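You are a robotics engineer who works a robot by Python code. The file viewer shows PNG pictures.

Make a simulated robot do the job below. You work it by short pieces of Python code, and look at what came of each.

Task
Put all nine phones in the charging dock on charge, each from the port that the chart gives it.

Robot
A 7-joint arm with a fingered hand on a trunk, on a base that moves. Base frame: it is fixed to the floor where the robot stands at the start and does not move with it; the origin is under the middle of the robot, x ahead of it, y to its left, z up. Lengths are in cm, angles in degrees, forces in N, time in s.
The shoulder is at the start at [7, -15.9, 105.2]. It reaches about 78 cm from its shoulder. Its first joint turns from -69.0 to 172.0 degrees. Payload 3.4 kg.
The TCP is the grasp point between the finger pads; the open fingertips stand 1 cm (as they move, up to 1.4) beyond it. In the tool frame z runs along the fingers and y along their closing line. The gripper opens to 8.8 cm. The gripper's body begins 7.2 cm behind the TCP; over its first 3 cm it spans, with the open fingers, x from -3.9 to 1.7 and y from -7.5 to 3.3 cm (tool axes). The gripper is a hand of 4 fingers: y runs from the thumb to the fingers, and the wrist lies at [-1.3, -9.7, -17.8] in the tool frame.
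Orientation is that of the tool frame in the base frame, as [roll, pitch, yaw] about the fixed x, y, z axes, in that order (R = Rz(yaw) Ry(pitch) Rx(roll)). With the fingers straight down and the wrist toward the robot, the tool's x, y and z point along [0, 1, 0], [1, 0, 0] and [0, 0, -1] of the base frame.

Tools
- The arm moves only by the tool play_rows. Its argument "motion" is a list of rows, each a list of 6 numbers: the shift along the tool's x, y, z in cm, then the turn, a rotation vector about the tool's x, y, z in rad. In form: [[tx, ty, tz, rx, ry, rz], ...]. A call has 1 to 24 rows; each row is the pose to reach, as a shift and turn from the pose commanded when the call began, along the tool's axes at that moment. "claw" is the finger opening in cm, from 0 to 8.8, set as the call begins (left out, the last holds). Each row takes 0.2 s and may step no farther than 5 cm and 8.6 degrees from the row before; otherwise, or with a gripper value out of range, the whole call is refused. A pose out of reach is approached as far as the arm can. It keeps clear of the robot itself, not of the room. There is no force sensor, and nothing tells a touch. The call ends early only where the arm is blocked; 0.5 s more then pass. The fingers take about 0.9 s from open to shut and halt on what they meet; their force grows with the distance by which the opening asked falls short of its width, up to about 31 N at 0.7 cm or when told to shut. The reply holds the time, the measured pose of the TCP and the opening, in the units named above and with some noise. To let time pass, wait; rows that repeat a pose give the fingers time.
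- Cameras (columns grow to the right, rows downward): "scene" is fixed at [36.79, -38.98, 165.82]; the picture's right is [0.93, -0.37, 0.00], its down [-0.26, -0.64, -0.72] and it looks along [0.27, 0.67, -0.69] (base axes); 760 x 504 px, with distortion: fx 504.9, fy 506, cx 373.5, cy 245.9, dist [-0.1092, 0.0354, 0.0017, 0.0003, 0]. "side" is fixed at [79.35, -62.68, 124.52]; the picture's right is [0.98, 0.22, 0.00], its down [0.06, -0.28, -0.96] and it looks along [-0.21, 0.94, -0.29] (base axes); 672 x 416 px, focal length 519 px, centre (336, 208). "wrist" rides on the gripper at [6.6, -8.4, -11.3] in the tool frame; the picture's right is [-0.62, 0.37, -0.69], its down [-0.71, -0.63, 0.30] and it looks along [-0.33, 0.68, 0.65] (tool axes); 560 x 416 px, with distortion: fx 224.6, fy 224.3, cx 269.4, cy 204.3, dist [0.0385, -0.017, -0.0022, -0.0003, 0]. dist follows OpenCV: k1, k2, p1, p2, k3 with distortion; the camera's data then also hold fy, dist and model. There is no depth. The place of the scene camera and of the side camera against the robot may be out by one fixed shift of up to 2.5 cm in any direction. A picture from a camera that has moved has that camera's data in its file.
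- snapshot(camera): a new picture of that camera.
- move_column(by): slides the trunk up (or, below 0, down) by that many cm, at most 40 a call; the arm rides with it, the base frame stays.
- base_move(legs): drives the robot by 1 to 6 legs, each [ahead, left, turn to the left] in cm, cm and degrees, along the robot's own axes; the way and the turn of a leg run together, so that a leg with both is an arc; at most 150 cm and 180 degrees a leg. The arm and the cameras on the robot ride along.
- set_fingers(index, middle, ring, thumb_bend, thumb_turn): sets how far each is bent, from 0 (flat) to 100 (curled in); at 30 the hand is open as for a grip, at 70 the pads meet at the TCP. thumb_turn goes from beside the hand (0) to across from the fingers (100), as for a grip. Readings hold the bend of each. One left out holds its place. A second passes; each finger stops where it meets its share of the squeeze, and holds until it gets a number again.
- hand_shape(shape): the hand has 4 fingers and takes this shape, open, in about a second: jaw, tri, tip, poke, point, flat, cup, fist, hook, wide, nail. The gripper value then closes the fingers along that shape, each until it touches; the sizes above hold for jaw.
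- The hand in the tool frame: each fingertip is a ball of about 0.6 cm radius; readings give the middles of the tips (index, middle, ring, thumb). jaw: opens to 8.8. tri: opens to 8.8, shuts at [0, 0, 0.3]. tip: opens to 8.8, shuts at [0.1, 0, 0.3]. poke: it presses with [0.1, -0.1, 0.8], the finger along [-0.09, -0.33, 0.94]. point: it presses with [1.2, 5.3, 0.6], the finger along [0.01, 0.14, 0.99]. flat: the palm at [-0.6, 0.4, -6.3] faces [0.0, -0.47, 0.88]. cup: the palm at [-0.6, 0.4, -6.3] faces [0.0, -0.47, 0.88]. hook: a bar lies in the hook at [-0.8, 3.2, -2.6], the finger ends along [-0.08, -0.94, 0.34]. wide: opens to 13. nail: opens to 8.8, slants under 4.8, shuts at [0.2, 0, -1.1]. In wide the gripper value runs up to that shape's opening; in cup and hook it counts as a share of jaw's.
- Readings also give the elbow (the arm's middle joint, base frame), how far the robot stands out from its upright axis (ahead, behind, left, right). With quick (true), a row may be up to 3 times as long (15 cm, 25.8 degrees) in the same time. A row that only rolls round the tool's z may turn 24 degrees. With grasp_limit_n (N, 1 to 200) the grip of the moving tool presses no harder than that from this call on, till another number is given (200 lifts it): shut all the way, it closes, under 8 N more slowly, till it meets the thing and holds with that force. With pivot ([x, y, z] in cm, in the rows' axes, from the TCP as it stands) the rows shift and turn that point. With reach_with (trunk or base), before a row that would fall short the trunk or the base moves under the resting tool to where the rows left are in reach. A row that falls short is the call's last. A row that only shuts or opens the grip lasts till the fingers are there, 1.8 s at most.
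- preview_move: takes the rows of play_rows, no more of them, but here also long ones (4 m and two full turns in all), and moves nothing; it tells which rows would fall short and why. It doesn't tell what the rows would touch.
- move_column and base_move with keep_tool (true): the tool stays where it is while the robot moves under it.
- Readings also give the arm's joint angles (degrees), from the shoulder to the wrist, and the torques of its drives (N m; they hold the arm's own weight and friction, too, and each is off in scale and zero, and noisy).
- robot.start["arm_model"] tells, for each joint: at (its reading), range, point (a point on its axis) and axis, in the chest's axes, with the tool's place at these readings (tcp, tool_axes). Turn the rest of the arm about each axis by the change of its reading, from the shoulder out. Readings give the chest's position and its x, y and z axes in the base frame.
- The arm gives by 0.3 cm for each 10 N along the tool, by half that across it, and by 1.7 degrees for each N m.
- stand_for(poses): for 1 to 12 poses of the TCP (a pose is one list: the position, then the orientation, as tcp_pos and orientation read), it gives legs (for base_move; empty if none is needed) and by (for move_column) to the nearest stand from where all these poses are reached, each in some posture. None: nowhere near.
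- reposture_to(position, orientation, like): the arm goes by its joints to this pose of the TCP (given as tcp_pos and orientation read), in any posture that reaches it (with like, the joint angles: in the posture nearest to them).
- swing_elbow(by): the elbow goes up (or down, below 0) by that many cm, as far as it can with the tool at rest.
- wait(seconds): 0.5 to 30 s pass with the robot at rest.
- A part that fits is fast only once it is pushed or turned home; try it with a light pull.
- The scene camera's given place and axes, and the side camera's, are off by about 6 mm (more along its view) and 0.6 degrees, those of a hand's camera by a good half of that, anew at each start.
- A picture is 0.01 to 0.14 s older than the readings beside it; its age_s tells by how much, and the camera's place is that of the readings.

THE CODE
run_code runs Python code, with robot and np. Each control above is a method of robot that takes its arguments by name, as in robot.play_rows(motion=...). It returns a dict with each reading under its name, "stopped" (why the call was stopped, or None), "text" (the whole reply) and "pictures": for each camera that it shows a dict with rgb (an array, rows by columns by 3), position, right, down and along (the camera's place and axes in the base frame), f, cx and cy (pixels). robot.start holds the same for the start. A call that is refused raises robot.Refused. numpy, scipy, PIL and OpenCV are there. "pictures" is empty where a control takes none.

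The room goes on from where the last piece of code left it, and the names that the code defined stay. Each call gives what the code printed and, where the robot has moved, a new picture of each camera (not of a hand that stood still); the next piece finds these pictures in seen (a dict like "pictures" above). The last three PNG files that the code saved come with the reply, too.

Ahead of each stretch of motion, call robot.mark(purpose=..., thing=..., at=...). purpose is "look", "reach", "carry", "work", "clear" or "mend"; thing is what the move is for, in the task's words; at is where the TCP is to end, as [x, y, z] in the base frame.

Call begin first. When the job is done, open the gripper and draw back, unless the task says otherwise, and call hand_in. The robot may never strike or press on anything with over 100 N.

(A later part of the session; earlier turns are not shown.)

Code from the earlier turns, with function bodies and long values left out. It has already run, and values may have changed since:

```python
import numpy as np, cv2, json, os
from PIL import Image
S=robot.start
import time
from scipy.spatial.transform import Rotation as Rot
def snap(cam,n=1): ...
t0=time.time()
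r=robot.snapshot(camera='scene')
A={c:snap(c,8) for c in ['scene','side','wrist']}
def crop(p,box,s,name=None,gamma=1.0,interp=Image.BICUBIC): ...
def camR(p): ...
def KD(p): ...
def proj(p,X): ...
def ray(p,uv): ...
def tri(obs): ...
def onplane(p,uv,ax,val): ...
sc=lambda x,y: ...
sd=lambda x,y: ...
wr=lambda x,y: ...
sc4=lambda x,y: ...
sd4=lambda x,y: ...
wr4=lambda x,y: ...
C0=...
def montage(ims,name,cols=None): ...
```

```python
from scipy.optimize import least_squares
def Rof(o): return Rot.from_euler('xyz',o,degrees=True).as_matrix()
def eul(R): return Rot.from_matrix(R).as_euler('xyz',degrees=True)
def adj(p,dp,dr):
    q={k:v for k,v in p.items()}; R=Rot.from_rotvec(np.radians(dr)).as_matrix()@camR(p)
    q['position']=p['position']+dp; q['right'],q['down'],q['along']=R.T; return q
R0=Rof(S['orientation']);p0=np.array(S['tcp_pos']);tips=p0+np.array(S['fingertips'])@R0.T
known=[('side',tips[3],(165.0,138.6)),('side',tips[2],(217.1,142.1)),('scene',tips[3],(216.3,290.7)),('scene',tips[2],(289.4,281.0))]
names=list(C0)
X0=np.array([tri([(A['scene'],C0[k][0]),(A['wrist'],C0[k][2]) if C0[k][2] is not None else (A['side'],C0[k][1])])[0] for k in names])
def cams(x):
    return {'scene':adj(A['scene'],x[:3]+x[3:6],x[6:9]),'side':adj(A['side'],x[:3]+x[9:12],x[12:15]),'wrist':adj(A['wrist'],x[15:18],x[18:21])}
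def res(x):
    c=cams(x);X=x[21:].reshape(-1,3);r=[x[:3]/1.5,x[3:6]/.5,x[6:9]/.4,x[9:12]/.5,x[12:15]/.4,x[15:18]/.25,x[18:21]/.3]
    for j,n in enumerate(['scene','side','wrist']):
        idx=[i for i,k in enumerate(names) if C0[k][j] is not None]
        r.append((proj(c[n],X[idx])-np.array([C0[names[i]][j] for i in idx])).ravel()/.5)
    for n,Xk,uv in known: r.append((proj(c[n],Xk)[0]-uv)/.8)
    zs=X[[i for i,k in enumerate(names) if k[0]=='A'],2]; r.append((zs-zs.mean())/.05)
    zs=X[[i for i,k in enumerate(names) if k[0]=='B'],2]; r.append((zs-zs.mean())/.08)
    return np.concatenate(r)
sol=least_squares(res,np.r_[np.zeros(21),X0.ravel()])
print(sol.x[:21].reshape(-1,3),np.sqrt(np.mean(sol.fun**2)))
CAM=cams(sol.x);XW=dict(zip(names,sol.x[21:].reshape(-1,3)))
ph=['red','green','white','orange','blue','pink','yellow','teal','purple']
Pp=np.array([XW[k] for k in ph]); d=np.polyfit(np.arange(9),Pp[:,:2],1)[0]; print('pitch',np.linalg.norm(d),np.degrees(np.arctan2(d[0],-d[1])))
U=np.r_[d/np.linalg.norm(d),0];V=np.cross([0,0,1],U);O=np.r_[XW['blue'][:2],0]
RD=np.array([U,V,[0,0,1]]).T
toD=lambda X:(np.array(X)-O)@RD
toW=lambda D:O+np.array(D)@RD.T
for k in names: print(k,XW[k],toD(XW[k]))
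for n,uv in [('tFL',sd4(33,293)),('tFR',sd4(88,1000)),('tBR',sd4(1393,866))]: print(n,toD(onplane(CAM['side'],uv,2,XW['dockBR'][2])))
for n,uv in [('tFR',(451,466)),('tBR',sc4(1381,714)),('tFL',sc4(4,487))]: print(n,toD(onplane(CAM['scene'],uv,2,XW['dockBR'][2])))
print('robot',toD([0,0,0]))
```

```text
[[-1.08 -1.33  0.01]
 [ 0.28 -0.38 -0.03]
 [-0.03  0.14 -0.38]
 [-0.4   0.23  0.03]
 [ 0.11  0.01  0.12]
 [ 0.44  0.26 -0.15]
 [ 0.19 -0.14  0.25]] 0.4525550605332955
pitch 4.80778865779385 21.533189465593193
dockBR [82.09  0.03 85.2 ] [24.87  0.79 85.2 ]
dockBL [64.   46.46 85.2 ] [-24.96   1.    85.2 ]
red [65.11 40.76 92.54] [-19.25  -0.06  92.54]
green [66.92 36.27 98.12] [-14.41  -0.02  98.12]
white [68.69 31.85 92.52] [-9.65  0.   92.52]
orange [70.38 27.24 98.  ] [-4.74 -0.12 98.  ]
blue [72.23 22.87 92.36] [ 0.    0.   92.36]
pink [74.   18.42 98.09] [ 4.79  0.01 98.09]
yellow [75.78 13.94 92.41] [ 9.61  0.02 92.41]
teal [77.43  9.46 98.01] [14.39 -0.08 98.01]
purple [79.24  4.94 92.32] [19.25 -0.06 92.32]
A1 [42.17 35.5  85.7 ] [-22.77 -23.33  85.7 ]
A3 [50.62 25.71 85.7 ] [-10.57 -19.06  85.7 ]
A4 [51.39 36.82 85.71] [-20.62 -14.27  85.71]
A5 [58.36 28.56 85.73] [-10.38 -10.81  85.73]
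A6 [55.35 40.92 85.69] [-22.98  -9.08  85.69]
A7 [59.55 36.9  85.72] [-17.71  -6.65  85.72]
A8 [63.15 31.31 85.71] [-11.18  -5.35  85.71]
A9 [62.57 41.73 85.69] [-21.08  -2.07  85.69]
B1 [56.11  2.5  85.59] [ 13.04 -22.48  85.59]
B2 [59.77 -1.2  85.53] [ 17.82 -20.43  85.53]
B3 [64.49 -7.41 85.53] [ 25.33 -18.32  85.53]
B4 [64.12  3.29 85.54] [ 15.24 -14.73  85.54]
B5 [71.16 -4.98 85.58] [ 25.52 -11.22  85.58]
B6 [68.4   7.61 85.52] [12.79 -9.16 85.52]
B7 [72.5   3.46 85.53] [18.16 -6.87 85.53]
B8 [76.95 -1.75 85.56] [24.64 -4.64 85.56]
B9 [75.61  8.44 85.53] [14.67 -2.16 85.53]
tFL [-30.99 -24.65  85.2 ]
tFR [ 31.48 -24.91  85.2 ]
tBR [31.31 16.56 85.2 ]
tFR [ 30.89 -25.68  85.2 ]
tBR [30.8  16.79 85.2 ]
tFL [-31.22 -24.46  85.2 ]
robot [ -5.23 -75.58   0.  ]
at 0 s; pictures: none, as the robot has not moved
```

```python
for n,uv in [('doorframe',(245,337)),('door bottom',(165,385)),('skirt',(520,500)),('legFL',(297,432))]: print(n,toD(onplane(CAM['scene'],uv,2,0)))
AM=S['arm_model'];q0=np.radians(AM['at']);PT=np.array(AM['point']);AX=np.array(AM['axis']);AX/=np.linalg.norm(AX,axis=1)[:,None]
TC0=np.array(AM['tcp']);TR0=np.array(AM['tool_axes']).T;RNG=np.radians(AM['range'])
def rodr(a,t):
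    K=np.array([[0,-a[2],a[1]],[a[2],0,-a[0]],[-a[1],a[0],0]]);return np.eye(3)+np.sin(t)*K+(1-np.cos(t))*K@K
def fk(q):
    R=np.eye(3);t=np.zeros(3);ps=[];axs=[]
    for i in range(7):
        ps.append(R@PT[i]+t);axs.append(R@AX[i])
        Ri=rodr(AX[i],q[i]-q0[i]);t=t+R@(PT[i]-Ri@PT[i]);R=R@Ri
    p=R@TC0+t;ps=np.array(ps);axs=np.array(axs)
    J=np.r_[np.cross(axs,p-ps).T,axs.T]
    return p,R@TR0,J,ps
def ik(p,R,q,it=60,center=0.03):
    q=q.copy();mid=RNG.mean(1);half=(RNG[:,1]-RNG[:,0])/2
    for k in range(it):
        pp,RR,J,_=fk(q);e=np.r_[p-pp,20*Rot.from_matrix(R@RR.T).as_rotvec()];J=J.copy();J[3:]*=20
        Ji=J.T@np.linalg.inv(J@J.T+0.5*np.eye(6));dq=Ji@e
        if k<it-8: dq+=(np.eye(7)-Ji@J)@(-center*10*((q-mid)/half)**5)
        m=np.abs(dq).max()
        if m>.3:dq*=.3/m
        q=np.clip(q+dq,RNG[:,0],RNG[:,1])
    return q,np.linalg.norm(e)
def gripR(phi,sgn,th,lean=0):
    """tool axes in the dock frame. phi: azimuth of the plug's tip; sgn=+1: tip toward tool +x; th: fingers tilt toward the tip; lean: roll about the plug (wrist toward thumb side)"""
    f=np.array([np.cos(np.radians(phi)),np.sin(np.radians(phi)),0]);dn=np.array([0,0,-1.]);t=np.radians(th)
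    z=np.cos(t)*dn+np.sin(t)*f;x=sgn*(np.cos(t)*f-np.sin(t)*dn);R=np.array([x,np.cross(z,x),z]).T
    return rodr(f*sgn,-np.radians(lean))@R
def chest(st):
    u,v,h,zc=st; Rc=rodr([0,0,1],np.radians(h)); return np.array([u,v,zc]),Rc
def evalstand(st,poses,q=None,verbose=False):
    c,Rc=chest(st);q=q0.copy() if q is None else q;worst=1e9
    for nm,p,R in poses:
        q,e=ik(Rc.T@(np.array(p)-c),Rc.T@R,q,it=40)
        m=np.degrees(np.minimum(q-RNG[:,0],RNG[:,1]-q)); m[3]=min(np.degrees(q[3])-15,m[3]); mm=m.min() if e<.3 else -e
        worst=min(worst,mm)
        if verbose: print(nm,np.round(np.degrees(q)),round(e,2),'elbow',c+Rc@fk(q)[3][3])
    return worst
PA=[('A1',(-22.8,-23.3,86),gripR(180,1,30)),('p9',(19.2,-1,88),gripR(90,1,30)),('A9',(-21,-2,86),gripR(180,1,30)),('p5',(0,-1,88),gripR(90,1,30)),('A3',(-10,-19,86),gripR(180,1,30)),('p1',(-19.2,-1,88),gripR(90,1,30))]
print(evalstand((-5.2,-75.6,68.5,105),PA,verbose=True))
t0=time.time();out=[]
for u in (-40,-30,-20,-10):
  for v in (-62,-55):
    for h in (68.5,90,110):
      for zc in (105,118):
        out.append((evalstand((u,v,h,zc),PA),u,v,h,zc))
out.sort(reverse=True);print(np.array(out[:15]),time.time()-t0)
evalstand(out[0][1:],PA,verbose=True)
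```

```text
doorframe [-75.82 -12.29   0.  ]
door bottom [-78.22 -46.97   0.  ]
skirt [37.83 14.63  0.  ]
legFL [-29.62 -21.82   0.  ]
A1 [ 92. -15.  80.  75.  60.  45. -86.] 0.0 elbow [ 12.7  -46.8  105.31]
p9 [ 88. -19.  76.   9.  58.  65. -62.] 6.35 elbow [ 10.59 -46.89 103.25]
A9 [  79.  -17.   88.   19.   85.   40. -137.] 27.69 elbow [ 11.08 -47.29  99.86]
p5 [ 91. -17.  68.  19.  63.  82. -45.] 24.92 elbow [ 11.54 -46.81 104.43]
A3 [  98.    2.   72.   78.   77.   32. -101.] 0.0 elbow [ 20.56 -48.29 108.19]
p1 [ 88. -23.  69.   2.  62.  92. -40.] 41.72 elbow [  8.68 -47.06 103.33]
-41.715114796896735
[[ 13.85 -20.   -62.    90.   118.  ]
 [ 13.54 -40.   -55.    68.5  118.  ]
 [ 10.92 -30.   -62.    90.   118.  ]
 [ 10.16 -30.   -62.    68.5  105.  ]
 [  9.88 -10.   -62.   110.   118.  ]
 [  9.57 -30.   -55.    68.5  118.  ]
 [  6.87 -30.   -62.    68.5  118.  ]
 [  6.15 -10.   -55.    90.   118.  ]
 [  5.34 -40.   -55.    90.   118.  ]
 [  4.44 -40.   -62.    90.   105.  ]
 [  4.28 -40.   -62.   110.   118.  ]
 [  3.75 -20.   -62.   110.   118.  ]
 [  3.65 -40.   -55.   110.   118.  ]
 [  3.47 -30.   -62.   110.   118.  ]
 [  2.95 -20.   -55.    90.   118.  ]] 5.1384289264678955
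A1 [ 97.  35.  43. 130.   5.  51. -31.] 0.0 elbow [ 10.22 -30.89 118.86]
p9 [100.  47.  41.  76.  53.  56. -25.] 0.0 elbow [ 14.87 -34.41 119.65]
A9 [ 99.  20.  40.  81.  26.  11. -41.] 0.0 elbow [  3.6  -28.1  120.26]
p5 [101.  23.  42.  82.  63.  71.  -8.] 0.0 elbow [  5.03 -28.63 121.05]
A3 [114.  51.  21. 124. -13.  27. -22.] 0.0 elbow [ 16.86 -37.12 123.28]
p1 [90. -5. 54. 58. 70. 84. -9.] 0.0 elbow [ -8.7  -27.32 116.46]
at 0 s; pictures: none, as the robot has not moved
```

```python
PB=[('B3',(25,-18,86),gripR(0,-1,35)),('red',(-19.2,-2,92.4),gripR(90,-1,35)),('B9',(14,-4,86),gripR(0,-1,35)),('pur',(19.2,-2,92.4),gripR(90,-1,35)),('Bx',(0,-20,86),gripR(-40,-1,35)),('gre',(-14.4,-2,98),gripR(90,-1,35)),('By',(20,-10,86),gripR(-20,-1,35)),('teal',(14.4,-2,98),gripR(90,-1,35))]
t0=time.time();out=[]
for u in (-35,-28,-21,-14,-7,0):
  for v in (-66,-61,-56):
    for h in (68.5,80,90,105):
      for zc in (105,112,119):
        out.append((evalstand((u,v,h,zc),PA),evalstand((u,v,h,zc),PB),u,v,h,zc))
out=np.array(out);print(time.time()-t0)
print(out[np.argsort(-out[:,0])[:10]]);print(out[np.argsort(-out[:,1])[:10]]);print(out[np.argsort(-out[:,:2].min(1))[:10]])
b=out[np.argmax(out[:,:2].min(1))][2:];evalstand(b,PA,verbose=True);evalstand(b,PB,verbose=True)
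```

```text
55.273157835006714
[[ 19.76 -27.41 -28.   -66.    90.   119.  ]
 [ 18.44  17.31 -14.   -66.   105.   119.  ]
 [ 16.76  -8.29 -35.   -61.    80.   119.  ]
 [ 15.75 -25.25 -28.   -61.    80.   119.  ]
 [ 15.52 -65.51 -35.   -66.   105.   119.  ]
 [ 14.88 -33.24 -28.   -66.    80.   112.  ]
 [ 14.35  -2.22 -21.   -66.    90.   119.  ]
 [ 14.03 -28.48 -21.   -66.    90.   112.  ]
 [ 13.74  -7.09 -35.   -56.    68.5  119.  ]
 [ 13.72  -6.3  -28.   -66.    80.   105.  ]]
[[ 10.07  28.77 -21.   -56.    80.   119.  ]
 [ -4.49  27.39 -14.   -66.    90.   112.  ]
 [  8.14  26.86 -14.   -61.    90.   119.  ]
 [  2.35  25.22 -21.   -56.    68.5  105.  ]
 [  1.07  23.12 -21.   -56.    80.   112.  ]
 [  1.87  22.68 -21.   -56.    68.5  112.  ]
 [ -7.34  22.14   0.   -66.   105.   119.  ]
 [ 12.9   21.84 -21.   -61.    90.   119.  ]
 [ -5.03  21.79 -14.   -61.    80.   112.  ]
 [ -2.95  21.32 -14.   -66.    90.   119.  ]]
[[ 18.44  17.31 -14.   -66.   105.   119.  ]
 [ 12.9   21.84 -21.   -61.    90.   119.  ]
 [ 10.37  19.51 -14.   -61.    90.   112.  ]
 [ 10.36  16.6  -21.   -61.    80.   112.  ]
 [ 10.07  28.77 -21.   -56.    80.   119.  ]
 [  9.49  18.04 -14.   -56.    90.   119.  ]
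 [  8.14  26.86 -14.   -61.    90.   119.  ]
 [  5.77  17.75 -21.   -61.    80.   105.  ]
 [  5.18  19.81 -21.   -56.    90.   119.  ]
 [  2.6   11.53 -28.   -56.    90.   119.  ]]
A1 [ 98.  38.  40. 126.   7.  54. -23.] 0.0 elbow [  8.74 -28.65 120.23]
p9 [103.  57.  36.  78.  53.  58. -20.] 0.0 elbow [ 16.86 -33.12 120.62]
A9 [ 99.  27.  36.  77.  25.  12. -34.] 0.0 elbow [  3.87 -27.44 120.6 ]
p5 [102.  30.  36.  78.  68.  70.  -5.] 0.0 elbow [  4.98 -27.74 121.91]
A3 [117.  54.  14. 123. -14.  33. -14.] 0.0 elbow [ 16.66 -33.58 124.45]
p1 [ 88.   0.  49.  45.  76.  82. -12.] 0.0 elbow [ -9.63 -28.74 116.03]
B3 [  99.   99.   48.  112.   16.   56. -126.] 0.0 elbow [ 27.03 -49.99 116.79]
red [ 109.   33.   36.   84.   -9.   -4. -107.] 0.0 elbow [  6.55 -28.62 125.02]
B9 [114.  30.   1.  87.  49.  37. -85.] 0.0 elbow [  7.01 -29.05 126.23]
pur [  89.   72.   63.   51.  -18.  -56. -139.] 0.0 elbow [ 21.6  -37.87 117.54]
Bx [108.  25.  28. 103. -98. -82. 117.] 0.0 elbow [  3.13 -27.9  124.84]
gre [ 129.   18.    4.   90. -104.   24.    9.] 0.0 elbow [  1.72 -31.28 133.7 ]
By [100.  -6. -42.  92.  50.   6. -25.] 0.0 elbow [ -8.59 -28.41 122.04]
teal [ 120.   28.  -37.   67. -102.   70.    8.] 0.0 elbow [  8.15 -30.29 128.86]
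at 0 s; pictures: none, as the robot has not moved
```

```python
LOG=[]
ST={}
def upd(r):
    LOG.append({k:v for k,v in r.items() if k!='pictures'})
    if 'tcp_pos' in r:
        ST.update({k:v for k,v in r.items() if k!='pictures'})
        ST['p']=toD(r['tcp_pos']);ST['R']=RD.T@Rof(r['orientation'])
    return r
def show(r=None):
    r=r or ST
    print('t',r['t'],'tcpD',toD(r['tcp_pos']),'ori',r['orientation'],'open',r['opening'],'stopped',r['stopped'],'\n q',r['joint angles'],'tau',r['joint torques'],'\n tips',r['fingertips'],'bend',r['bend'],'elbow',toD(r['elbow']),'chest',r['chest position'])
tw=toW([-20,-62,0]);turn=92-np.degrees(np.arctan2(RD[0,1],RD[0,0]));print(tw,turn)
a=np.radians(turn);dl=rodr([0,0,1],-a/2)@tw/(np.sin(a/2)/(a/2));print(dl)
robot.mark(purpose='reach',thing='USB plug of the cable for port 9',at=[float(x) for x in toW([-11,-5.4,93])])
upd(robot.move_column(by=12.5))
r=upd(robot.base_move(legs=[[float(dl[0]),float(dl[1]),float(turn)]]));print(r['text'])
r=upd(robot.hand_shape(shape='tip'));print(r['text'])
show()
```

```text
[ 7.22 18.72  0.  ] 23.533189465593196
[10.96 16.98  0.  ]
t: 4.0
tcp_pos: [37.97, 44.15, 123.95]
orientation: [-179.9, 0.0, 113.3]
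opening: 8.76
shape: jaw
bend: [30.0, 30.0, 30.0, 30.0, 97.0]
fingertips: [[0.47, 4.83, 0.26], [-0.83, 5.03, 0.31], [-2.27, 5.02, -0.05], [0.01, -4.98, 0.05]]
joint angles: [148.6, 11.7, 80.0, 99.5, 110.2, 81.6, -95.5]
joint torques: [8.22, 2.37, 3.05, -4.69, -0.39, -0.05, -0.17]
elbow: [35.04, 10.25, 141.42]
trunk travel left (down, up): [-79.9, 4.1]
robot x, y, heading: [7.52, 18.85, 23.3]
stands out: [44.5, 25.3, 26.0, 25.9]
chest position: [7.37, 18.68, 117.59]
chest axes: [[0.9179, 0.3968, -0.0007], [-0.3968, 0.9179, -0.0004], [0.0005, 0.0007, 1.0]]
t: 4.9
tcp_pos: [37.98, 43.81, 124.02]
orientation: [-179.9, -0.1, 113.3]
opening: 8.81
shape: tip
bend: [31.0, 90.0, 92.0, 33.0, 97.0]
fingertips: [[-0.04, 4.82, 0.17], [-0.83, -0.25, -3.64], [-2.05, -0.52, -4.19], [0.01, -4.98, 0.05]]
joint angles: [148.6, 11.7, 80.0, 99.5, 110.2, 81.6, -95.5]
joint torques: [8.43, 2.76, 2.97, -4.6, -0.4, -0.09, -0.17]
elbow: [35.04, 10.25, 141.42]
trunk travel left (down, up): [-79.9, 4.1]
robot x, y, heading: [7.53, 18.86, 23.3]
stands out: [43.7, 25.3, 26.0, 25.9]
chest position: [7.35, 18.55, 117.52]
chest axes: [[0.9179, 0.3967, -0.0003], [-0.3967, 0.9179, 0.0005], [0.0004, -0.0003, 1.0]]
t 4.9 tcpD [-32.04 -24.17 124.02] ori [-179.9, -0.1, 113.3] open 8.81 stopped None 
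 q [148.6, 11.7, 80.0, 99.5, 110.2, 81.6, -95.5] tau [8.43, 2.76, 2.97, -4.6, -0.4, -0.09, -0.17] 
 tips [[-0.04, 4.82, 0.17], [-0.83, -0.25, -3.64], [-2.05, -0.52, -4.19], [0.01, -4.98, 0.05]] bend [31.0, 90.0, 92.0, 33.0, 97.0] elbow [ -1.91 -39.23 141.42] chest [7.35, 18.55, 117.52]
at 5 s; pictures: scene, wrist, side
```

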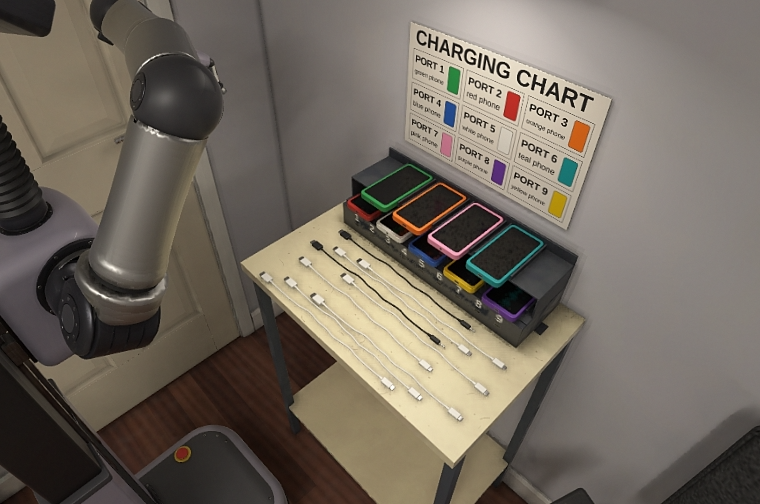

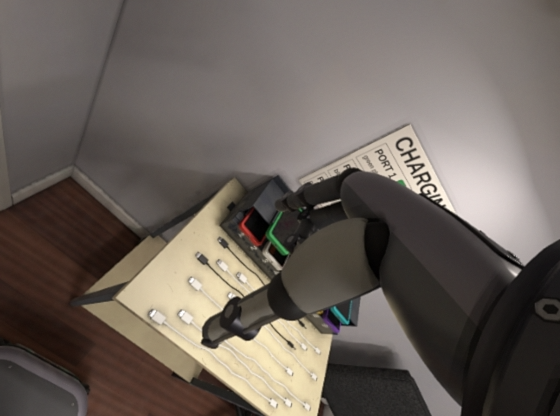

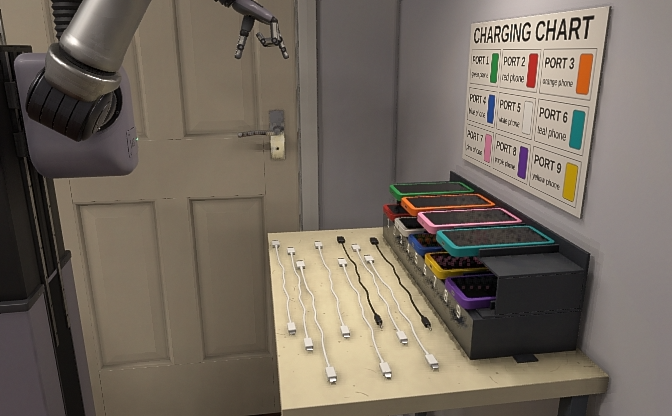

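```python
REF={c:snap(c,3) for c in ['scene','side']}
from scipy.spatial.transform import Slerp
from scipy.interpolate import CubicSpline, PchipInterpolator
CMD={'p':toD([37.97,43.95,124.0]),'R':RD.T@Rof([180,0,113.3])}
def path(wps,ds=4.0,da=7.0,ease=True,start=None):
    """smooth path through waypoints [(p,R)] from the commanded pose; returns list of poses"""
    s0=start or (CMD['p'],CMD['R'])
    W=[s0]+[(np.array(p,float),R) for p,R in wps]
    L=[max(np.linalg.norm(b[0]-a[0])/ds,np.degrees(Rot.from_matrix(a[1].T@b[1]).magnitude())/da,1e-3) for a,b in zip(W[:-1],W[1:])]
    s=np.r_[0,np.cumsum(L)]
    fp=PchipInterpolator(s,np.array([w[0] for w in W])) if len(W)>2 else (lambda t:W[0][0]+np.outer(t/s[-1],W[1][0]-W[0][0]))
    fr=Slerp(s,Rot.from_matrix(np.array([w[1] for w in W])))
    n=max(1,int(np.ceil(s[-1])))
    while True:
        x=np.arange(1,n+1)/n
        if ease and n>=3: x=0.55*x+0.45*(3*x*x-2*x**3)
        t=np.clip(x*s[-1],0,s[-1]);ps=fp(t);Rs=fr(t).as_matrix()
        pp=np.r_[[W[0][0]],ps];RR=Rot.from_matrix(np.r_[[W[0][1]],Rs])
        if np.linalg.norm(np.diff(pp,axis=0),axis=1).max()<=min(4.9,ds*1.22) and np.degrees((RR[:-1].inv()*RR[1:]).magnitude().max())<=min(8.4,da*1.2): break
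        n+=1
    return list(zip(ps,Rs))
def rows(poses):
    return [[float(v) for v in np.r_[CMD['R'].T@(p-CMD['p']),Rot.from_matrix(CMD['R'].T@R).as_rotvec()]] for p,R in poses]
def play(poses,**kw):
    for i in range(0,len(poses),24):
        ch=poses[i:i+24]
        r=upd(robot.play_rows(motion=rows(ch),**kw));kw.pop('claw',None)
        if r['stopped']:
            print('STOPPED',r['text']);CMD['p']=ST['p'].copy();CMD['R']=ST['R'].copy();return r
        CMD['p'],CMD['R']=np.array(ch[-1][0]),ch[-1][1]
    return r
def prev(poses):
    if len(poses)>24: poses=[poses[i] for i in np.linspace(0,len(poses)-1,24).round().astype(int)]
    r=robot.preview_move(motion=rows(poses));print(r['text']);return r
def mark(purpose,thing,pD): robot.mark(purpose=purpose,thing=thing,at=[round(float(x),1) for x in toW(pD)])
def err(): print('meas-cmd',ST['p']-CMD['p'],np.degrees(Rot.from_matrix(ST['R']@CMD['R'].T).as_rotvec()))
RA=gripR(180,1,30)
pa=path([((-13,-10,100),RA)]);print(len(pa))
prev(pa)
prev(path([((-13,-10,100),RA),((-11,-5.4,86),RA),((-5,-9,97),gripR(160,1,30)),((19.2,-4,88),gripR(90,1,30))]))
```

```text
9
every row is in reach
fingertips at the last pose, as now bent (base frame): [[62.6, 33.2, 99.9], [58.7, 28.9, 102.8], [59.0, 27.5, 102.8], [53.4, 29.5, 100.0]]
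every row is in reach
fingertips at the last pose, as now bent (base frame): [[77.3, -0.9, 87.9], [73.0, 3.0, 90.8], [71.6, 2.6, 90.8], [73.7, 8.3, 88.0]]
at 5 s; pictures: scene, wrist, side
```

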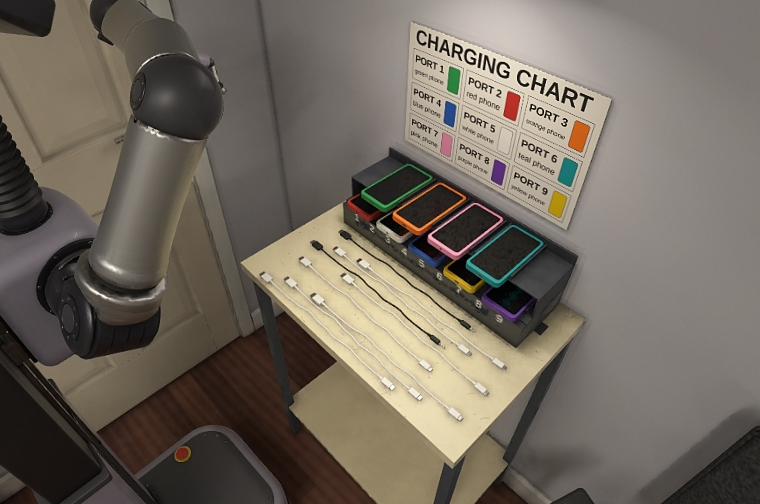

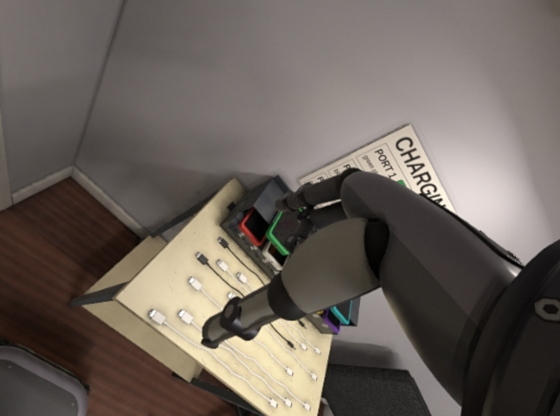

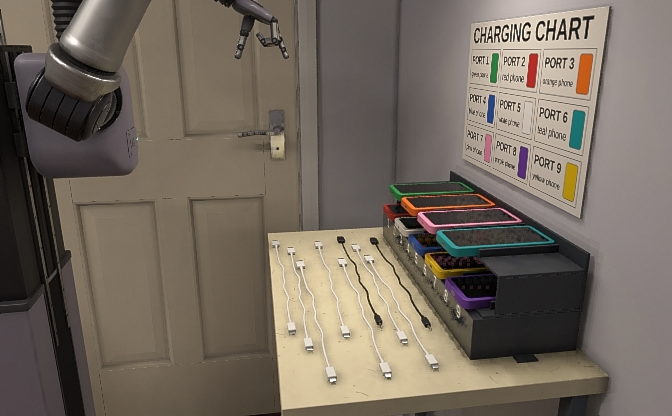

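```python
mark('reach','USB plug of the cable for port 9',(-11.2,-5.4,85.9))
play(path([((-13,-11,96),RA)]),claw=2.8);show();err()
W1=snap('wrist',8)
crop(W1,(0,0,560,416),2.6,'a.png',0.7)
```

```text
t 8.1 tcpD [-12.9  -10.98  96.4 ] ori [-179.9, -29.8, 111.5] open 2.9 stopped None 
 q [114.8, 57.5, 47.5, 118.2, 52.9, 27.3, -83.4] tau [10.2, -2.58, 5.46, -0.8, -0.26, -0.26, -0.12] 
 tips [[0.05, 1.84, 0.35], [-0.82, -0.31, -3.91], [-2.1, -0.55, -4.7], [0.03, -1.97, 0.23]] bend [57.0, 93.0, 95.0, 56.0, 100.0] elbow [ 17.48 -37.8  123.23] chest [7.56, 18.54, 117.87]
meas-cmd [0.1  0.02 0.4 ] [-0.09 -0.2   0.02]
at 8 s; pictures: scene, wrist, side, a.png
```

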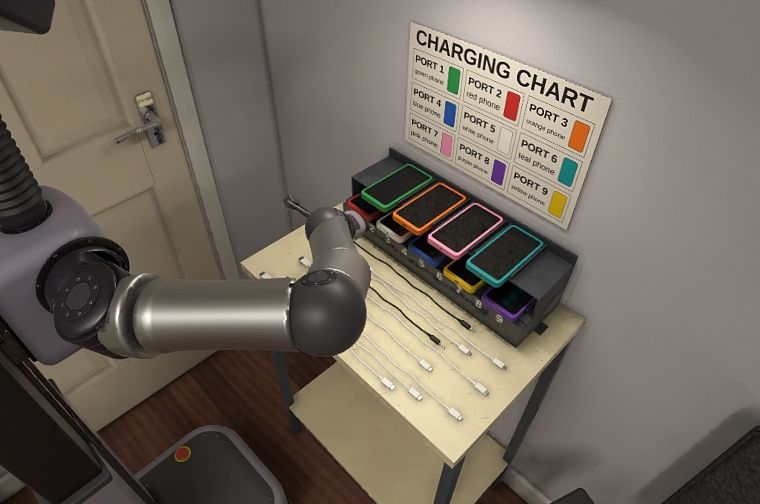

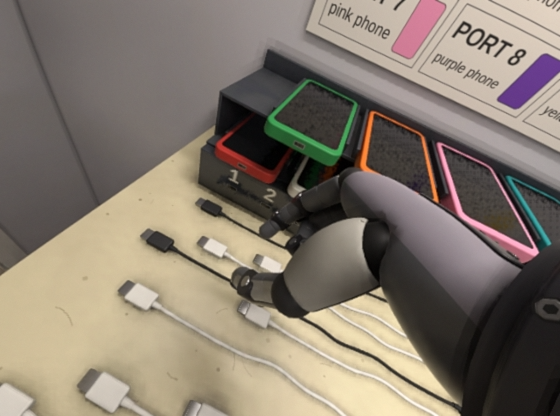

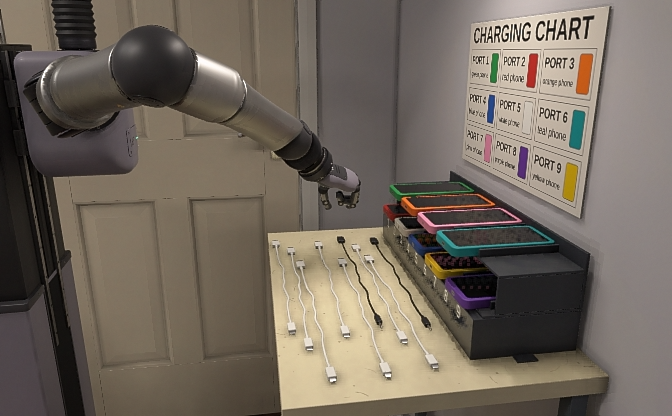

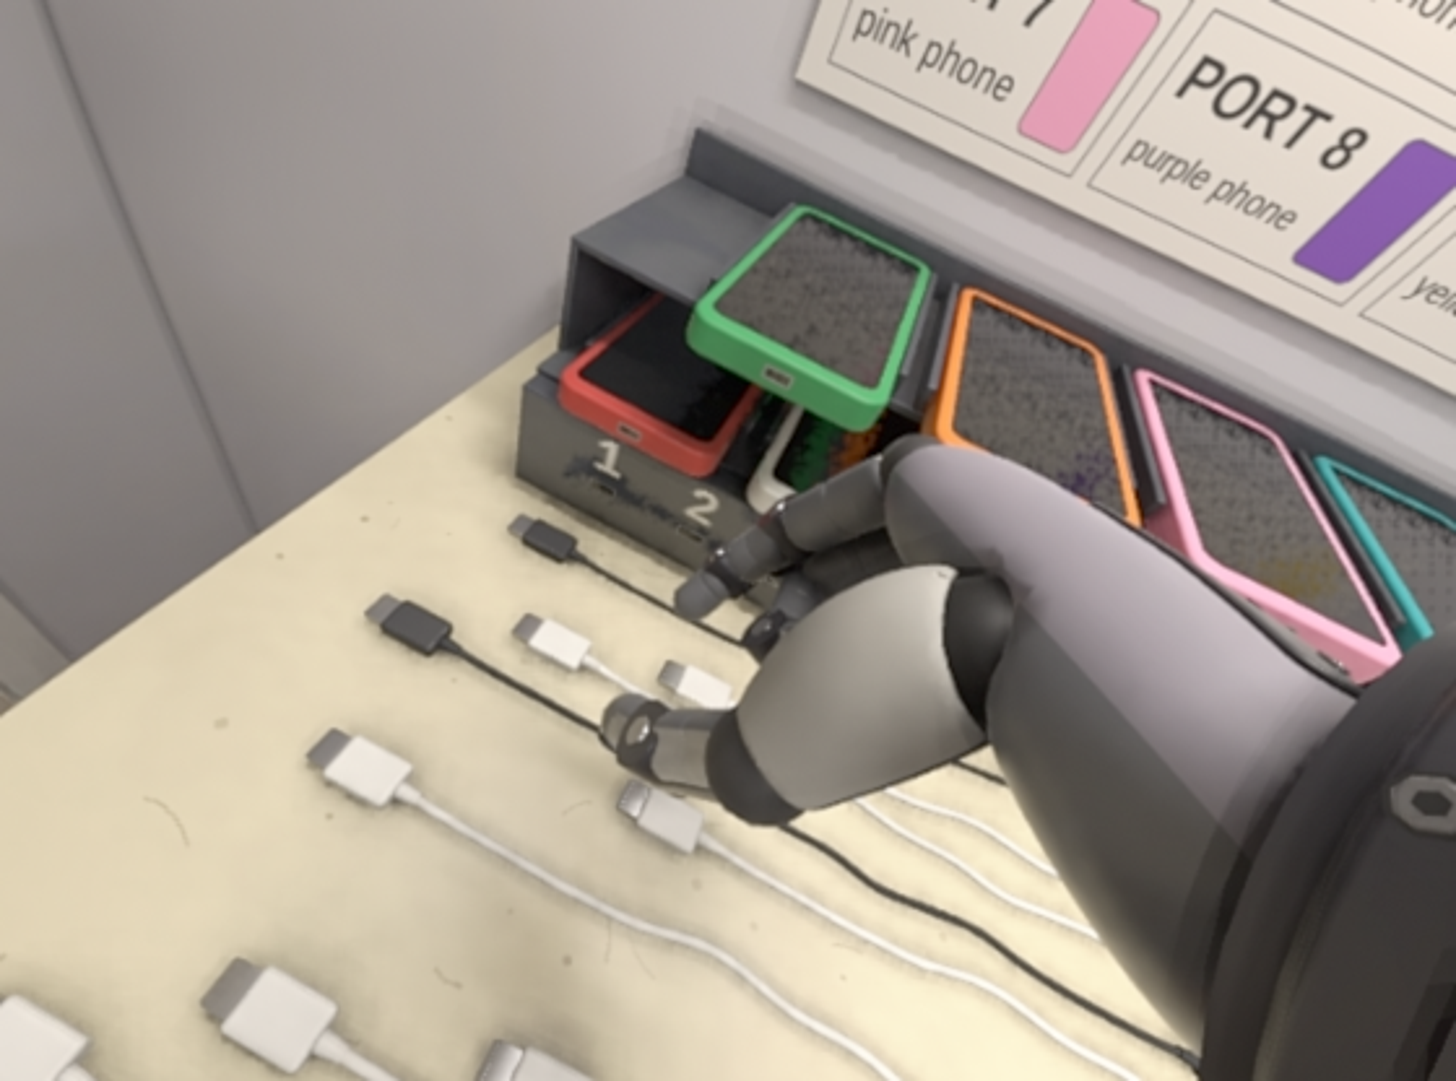

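```python
def zoom(p,box,s,lo=None,hi=None,gamma=1.0,pts=None,lines=None,grid=True,name=None):
    from PIL import ImageDraw
    x0,y0,x1,y1=[int(round(b)) for b in box]
    a=p['avg'] if 'avg' in p else p['rgb'].astype(float)
    pad=60;a=np.pad(a,((pad,pad),(pad,pad),(0,0)))[y0+pad:y1+pad,x0+pad:x1+pad]
    lo=0 if lo is None else lo;hi=255 if hi is None else hi
    a=cv2.resize(a.astype(np.float32),None,fx=s,fy=s,interpolation=cv2.INTER_CUBIC)
    im=Image.fromarray((255*np.clip((a-lo)/(hi-lo),0,1)**gamma).astype(np.uint8));d=ImageDraw.Draw(im)
    if grid:
        st=10 if s>=5 else 20 if s>=2.5 else 50
        for x in range(-(-x0//st)*st,x1,st): d.line([((x-x0)*s,0),((x-x0)*s,6)],fill=(255,255,0));d.text(((x-x0)*s+2,6),str(x),fill=(0,255,255))
        for y in range(-(-y0//st)*st,y1,st): d.line([(0,(y-y0)*s),(6,(y-y0)*s)],fill=(255,255,0));d.text((8,(y-y0)*s-4),str(y),fill=(0,255,255))
    f=lambda q:((q[0]-x0)*s,(q[1]-y0)*s)
    for L in (lines or []):
        col=(255,0,0)
        if isinstance(L,tuple): L,col=L
        d.line([f(q) for q in L],fill=col,width=1)
    for q in (pts if pts is not None else []):
        x,y=f(q);d.line([(x-4,y),(x+4,y)],fill=(255,0,255));d.line([(x,y-4),(x,y+4)],fill=(255,0,255))
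    if name: im.save(name)
    return im
zoom(W1,(190,125,320,235),10,lo=20,hi=170,name='a.png')
zoom(W1,(70,270,200,416),9,name='b.png')
```

```text
at 8 s; pictures: a.png, b.png
```

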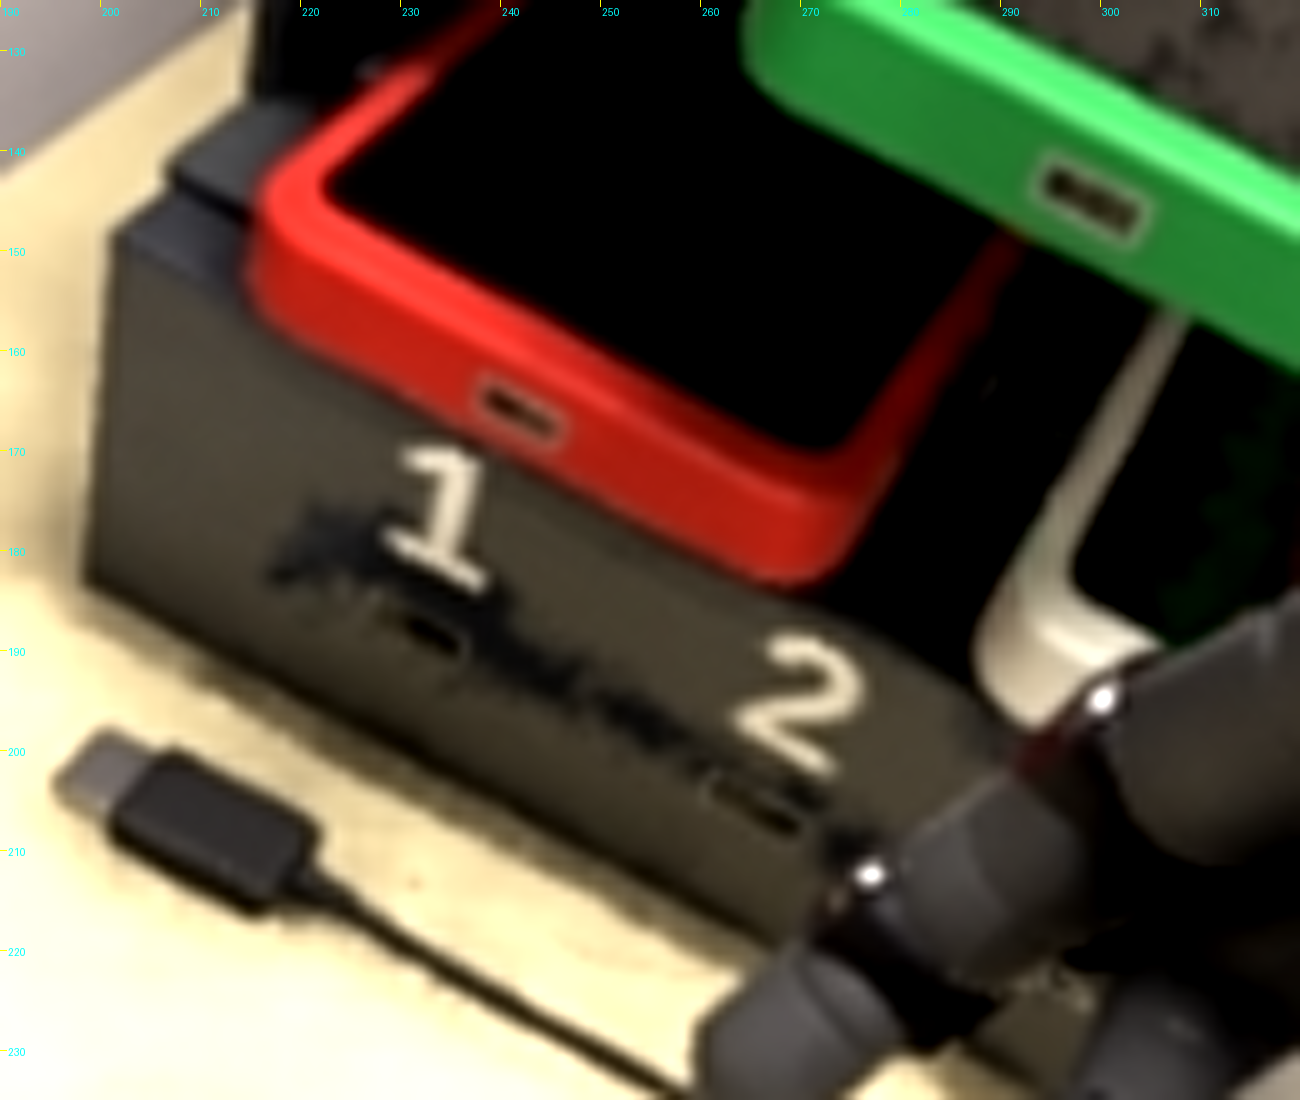

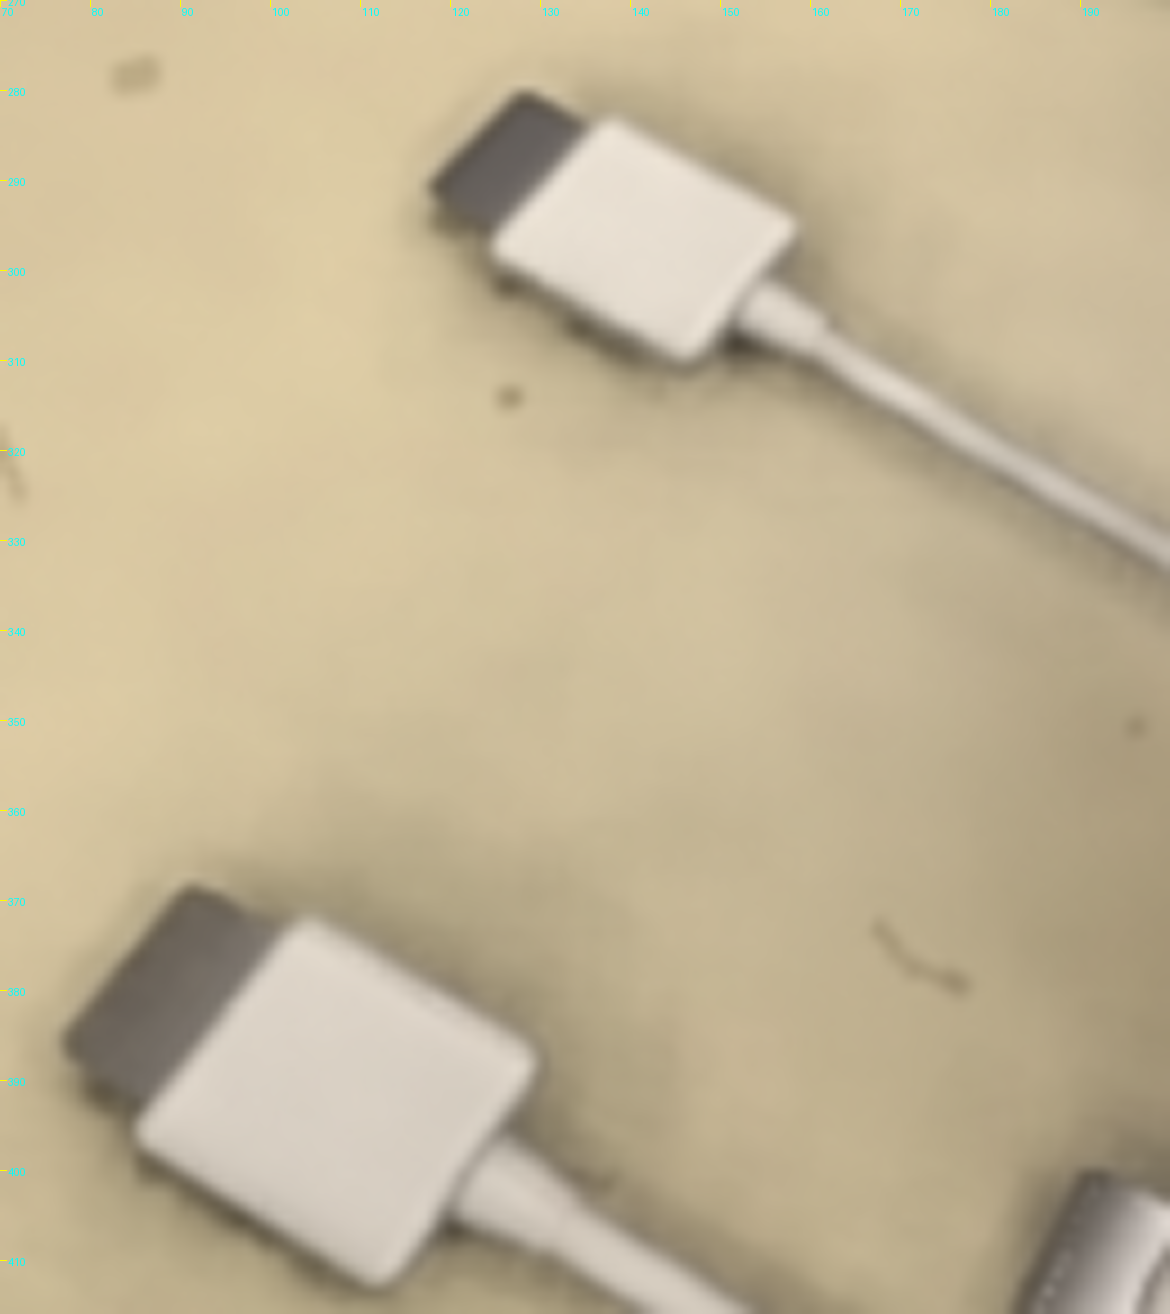

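```python
def camD(p):
    q=dict(p);q['position']=toD(p['position'])
    for k in ('right','down','along'): q[k]=RD.T@np.array(p[k])
    if 'avg' not in q: q['avg']=q['rgb'].astype(float)
    q.pop('all',None)
    return q
def sample(p,X):
    sh=X.shape[:-1];uv=proj(p,X.reshape(-1,3))-0.5
    beh=((X.reshape(-1,3)-p['position'])@p['along'])<0.35*np.linalg.norm(X.reshape(-1,3)-p['position'],axis=1)
    uv[beh]=-50
    uv=uv.reshape(*sh,2).astype(np.float32)
    return cv2.remap(p['avg'].astype(np.float32),uv[...,0],uv[...,1],cv2.INTER_CUBIC)
def facegrid(u0,u1,z0,z1,v,res):
    uu,zz=np.meshgrid(np.arange(u0+res/2,u1,res),np.arange(z1-res/2,z0,-res));return np.dstack([uu,np.full_like(uu,v),zz])
def topgrid(u0,u1,v0,v1,z,res):
    uu,vv=np.meshgrid(np.arange(u0+res/2,u1,res),np.arange(v1-res/2,v0,-res));return np.dstack([uu,vv,np.full_like(uu,z)])
def toim(a,lo=0,hi=255,g=1): return Image.fromarray((255*np.clip((a-lo)/(hi-lo),0,1)**g).astype(np.uint8))
SC=camD(CAM['scene']);SD=camD(CAM['side']);W0=camD(CAM['wrist']);W1d=camD(W1)
for k in ('rgb','avg'): SC[k]=REF['scene'][k];SD[k]=REF['side'][k]
G=facegrid(-26,26,84.5,93.5,0.9,0.035)
montage([toim(sample(c,G),10,170) for c in (SC,SD,W0,W1d)],'a.png',1)
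for uv in [(232.2,188.0),(265.5,205.7),(198.2,183.0),(201,148.3)]: print(onplane(W1d,uv,1,0.9))
for uv in [(241.9,166.2),(299.2,145.0)]: print(onplane(W1d,uv,1,0))
for uv in [(137.5,282.5), (159.3,295), (146.3,310.5), (124.3,297.5),(128.3,279.7),(117.5,290.5),(104.3,371.5), (130.3,387.5), (112.3,413.3), (84.7,396),(91.3,367.7),(76.7,385.5)]: print(onplane(W1d,uv,2,85.9))
```

```text
[-19.87   0.9   86.78]
[-14.75   0.9   86.76]
[-24.96   0.9   84.31]
[-24.97   0.9   90.54]
[-19.07   0.    91.88]
[-14.12   0.    97.67]
[-21.28 -14.19  85.9 ]
[-18.95 -14.23  85.9 ]
[-19.01 -15.73  85.9 ]
[-21.27 -15.68  85.9 ]
[-22.11 -14.35  85.9 ]
[-22.16 -15.48  85.9 ]
[-18.67 -20.21  85.9 ]
[-16.43 -20.25  85.9 ]
[-16.47 -21.77  85.9 ]
[-18.72 -21.74  85.9 ]
[-19.61 -20.38  85.9 ]
[-19.62 -21.51  85.9 ]
at 8 s; pictures: a.png
```

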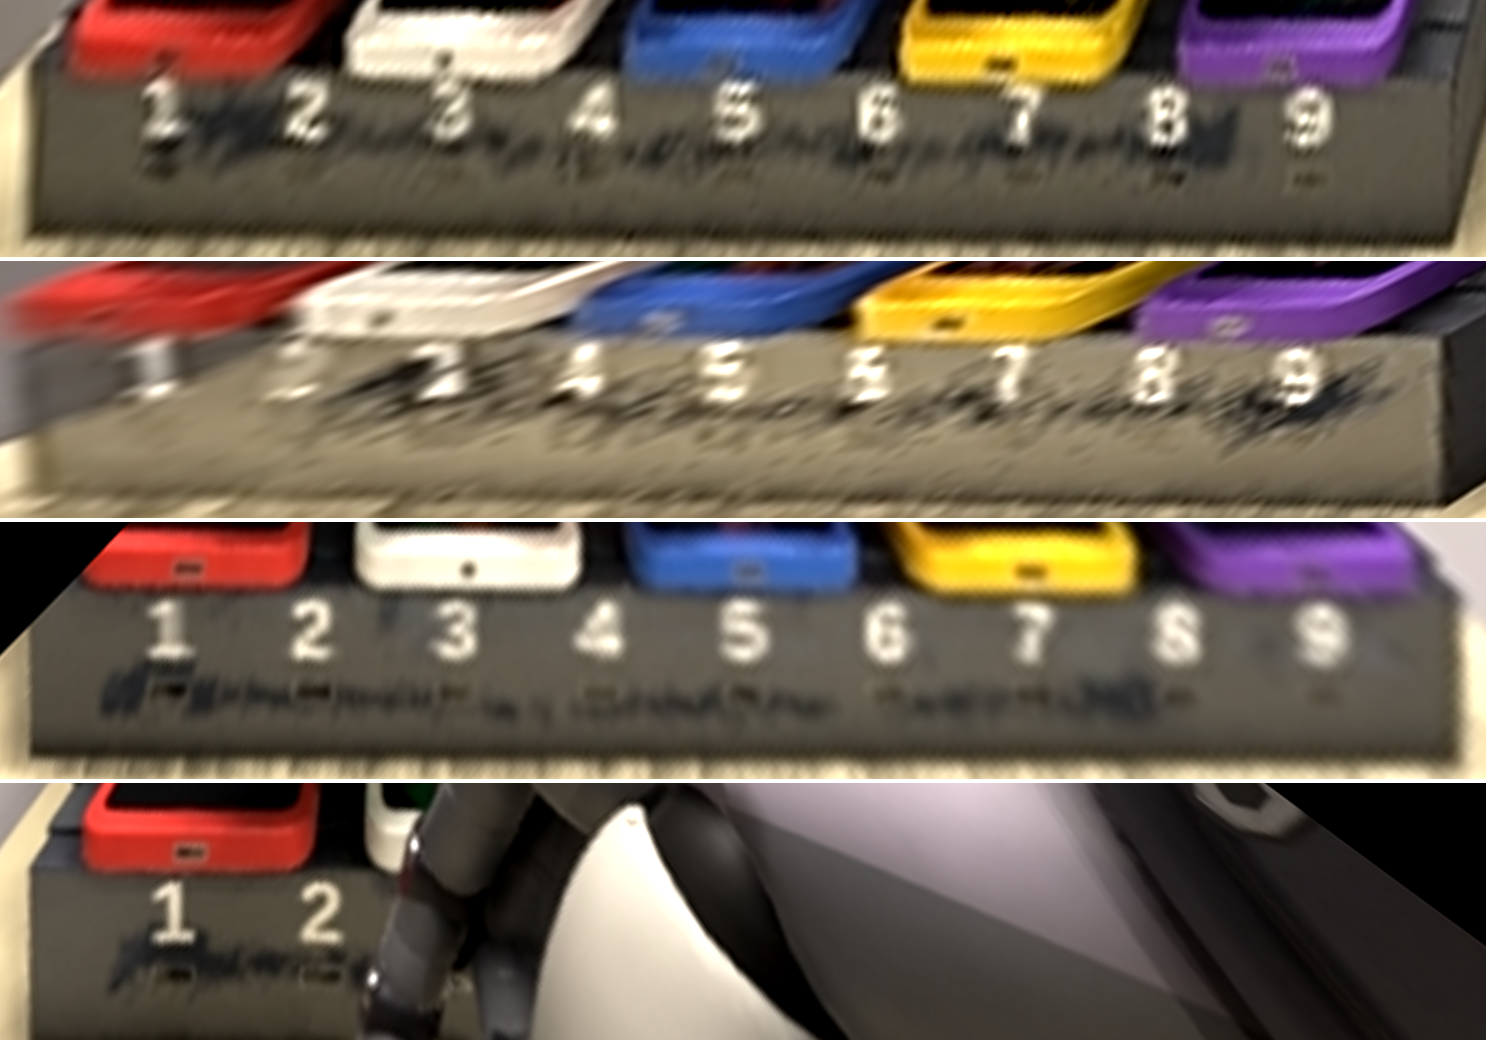

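```python
from PIL import ImageDraw
def topview(c,box=(-33,33,-27,3),z=85.1,res=0.045,lo=0,hi=255,pts=None,g=1,st=5):
    im=toim(sample(c,topgrid(*box,z,res)),lo,hi,g);d=ImageDraw.Draw(im)
    for u in np.arange(np.ceil(box[0]/st)*st,box[1],st):
        x=(u-box[0])/res;d.line([(x,0),(x,8)],fill=(255,0,0));d.text((x+2,8),'%g'%u,fill=(255,0,0))
        for v in np.arange(np.ceil(box[2]/st)*st,box[3],st):
            y=(box[3]-v)/res;d.ellipse([x-1,y-1,x+1,y+1],fill=(0,120,255))
    for v in np.arange(np.ceil(box[2]/st)*st,box[3],st):
        y=(box[3]-v)/res;d.line([(0,y),(8,y)],fill=(255,0,0));d.text((10,y-4),'%g'%v,fill=(255,0,0))
    for q in (pts if pts is not None else []):
        x=(q[0]-box[0])/res;y=(box[3]-q[1])/res;d.line([(x-5,y),(x+5,y)],fill=(255,0,255));d.line([(x,y-5),(x,y+5)],fill=(255,0,255))
    return im
montage([topview(SC,lo=80),topview(W0,lo=80)],'a.png',1)
topview(W1d,(-33,3,-27,3),lo=80,res=0.04).save('b.png')
```

```text
at 8 s; pictures: a.png, b.png
```

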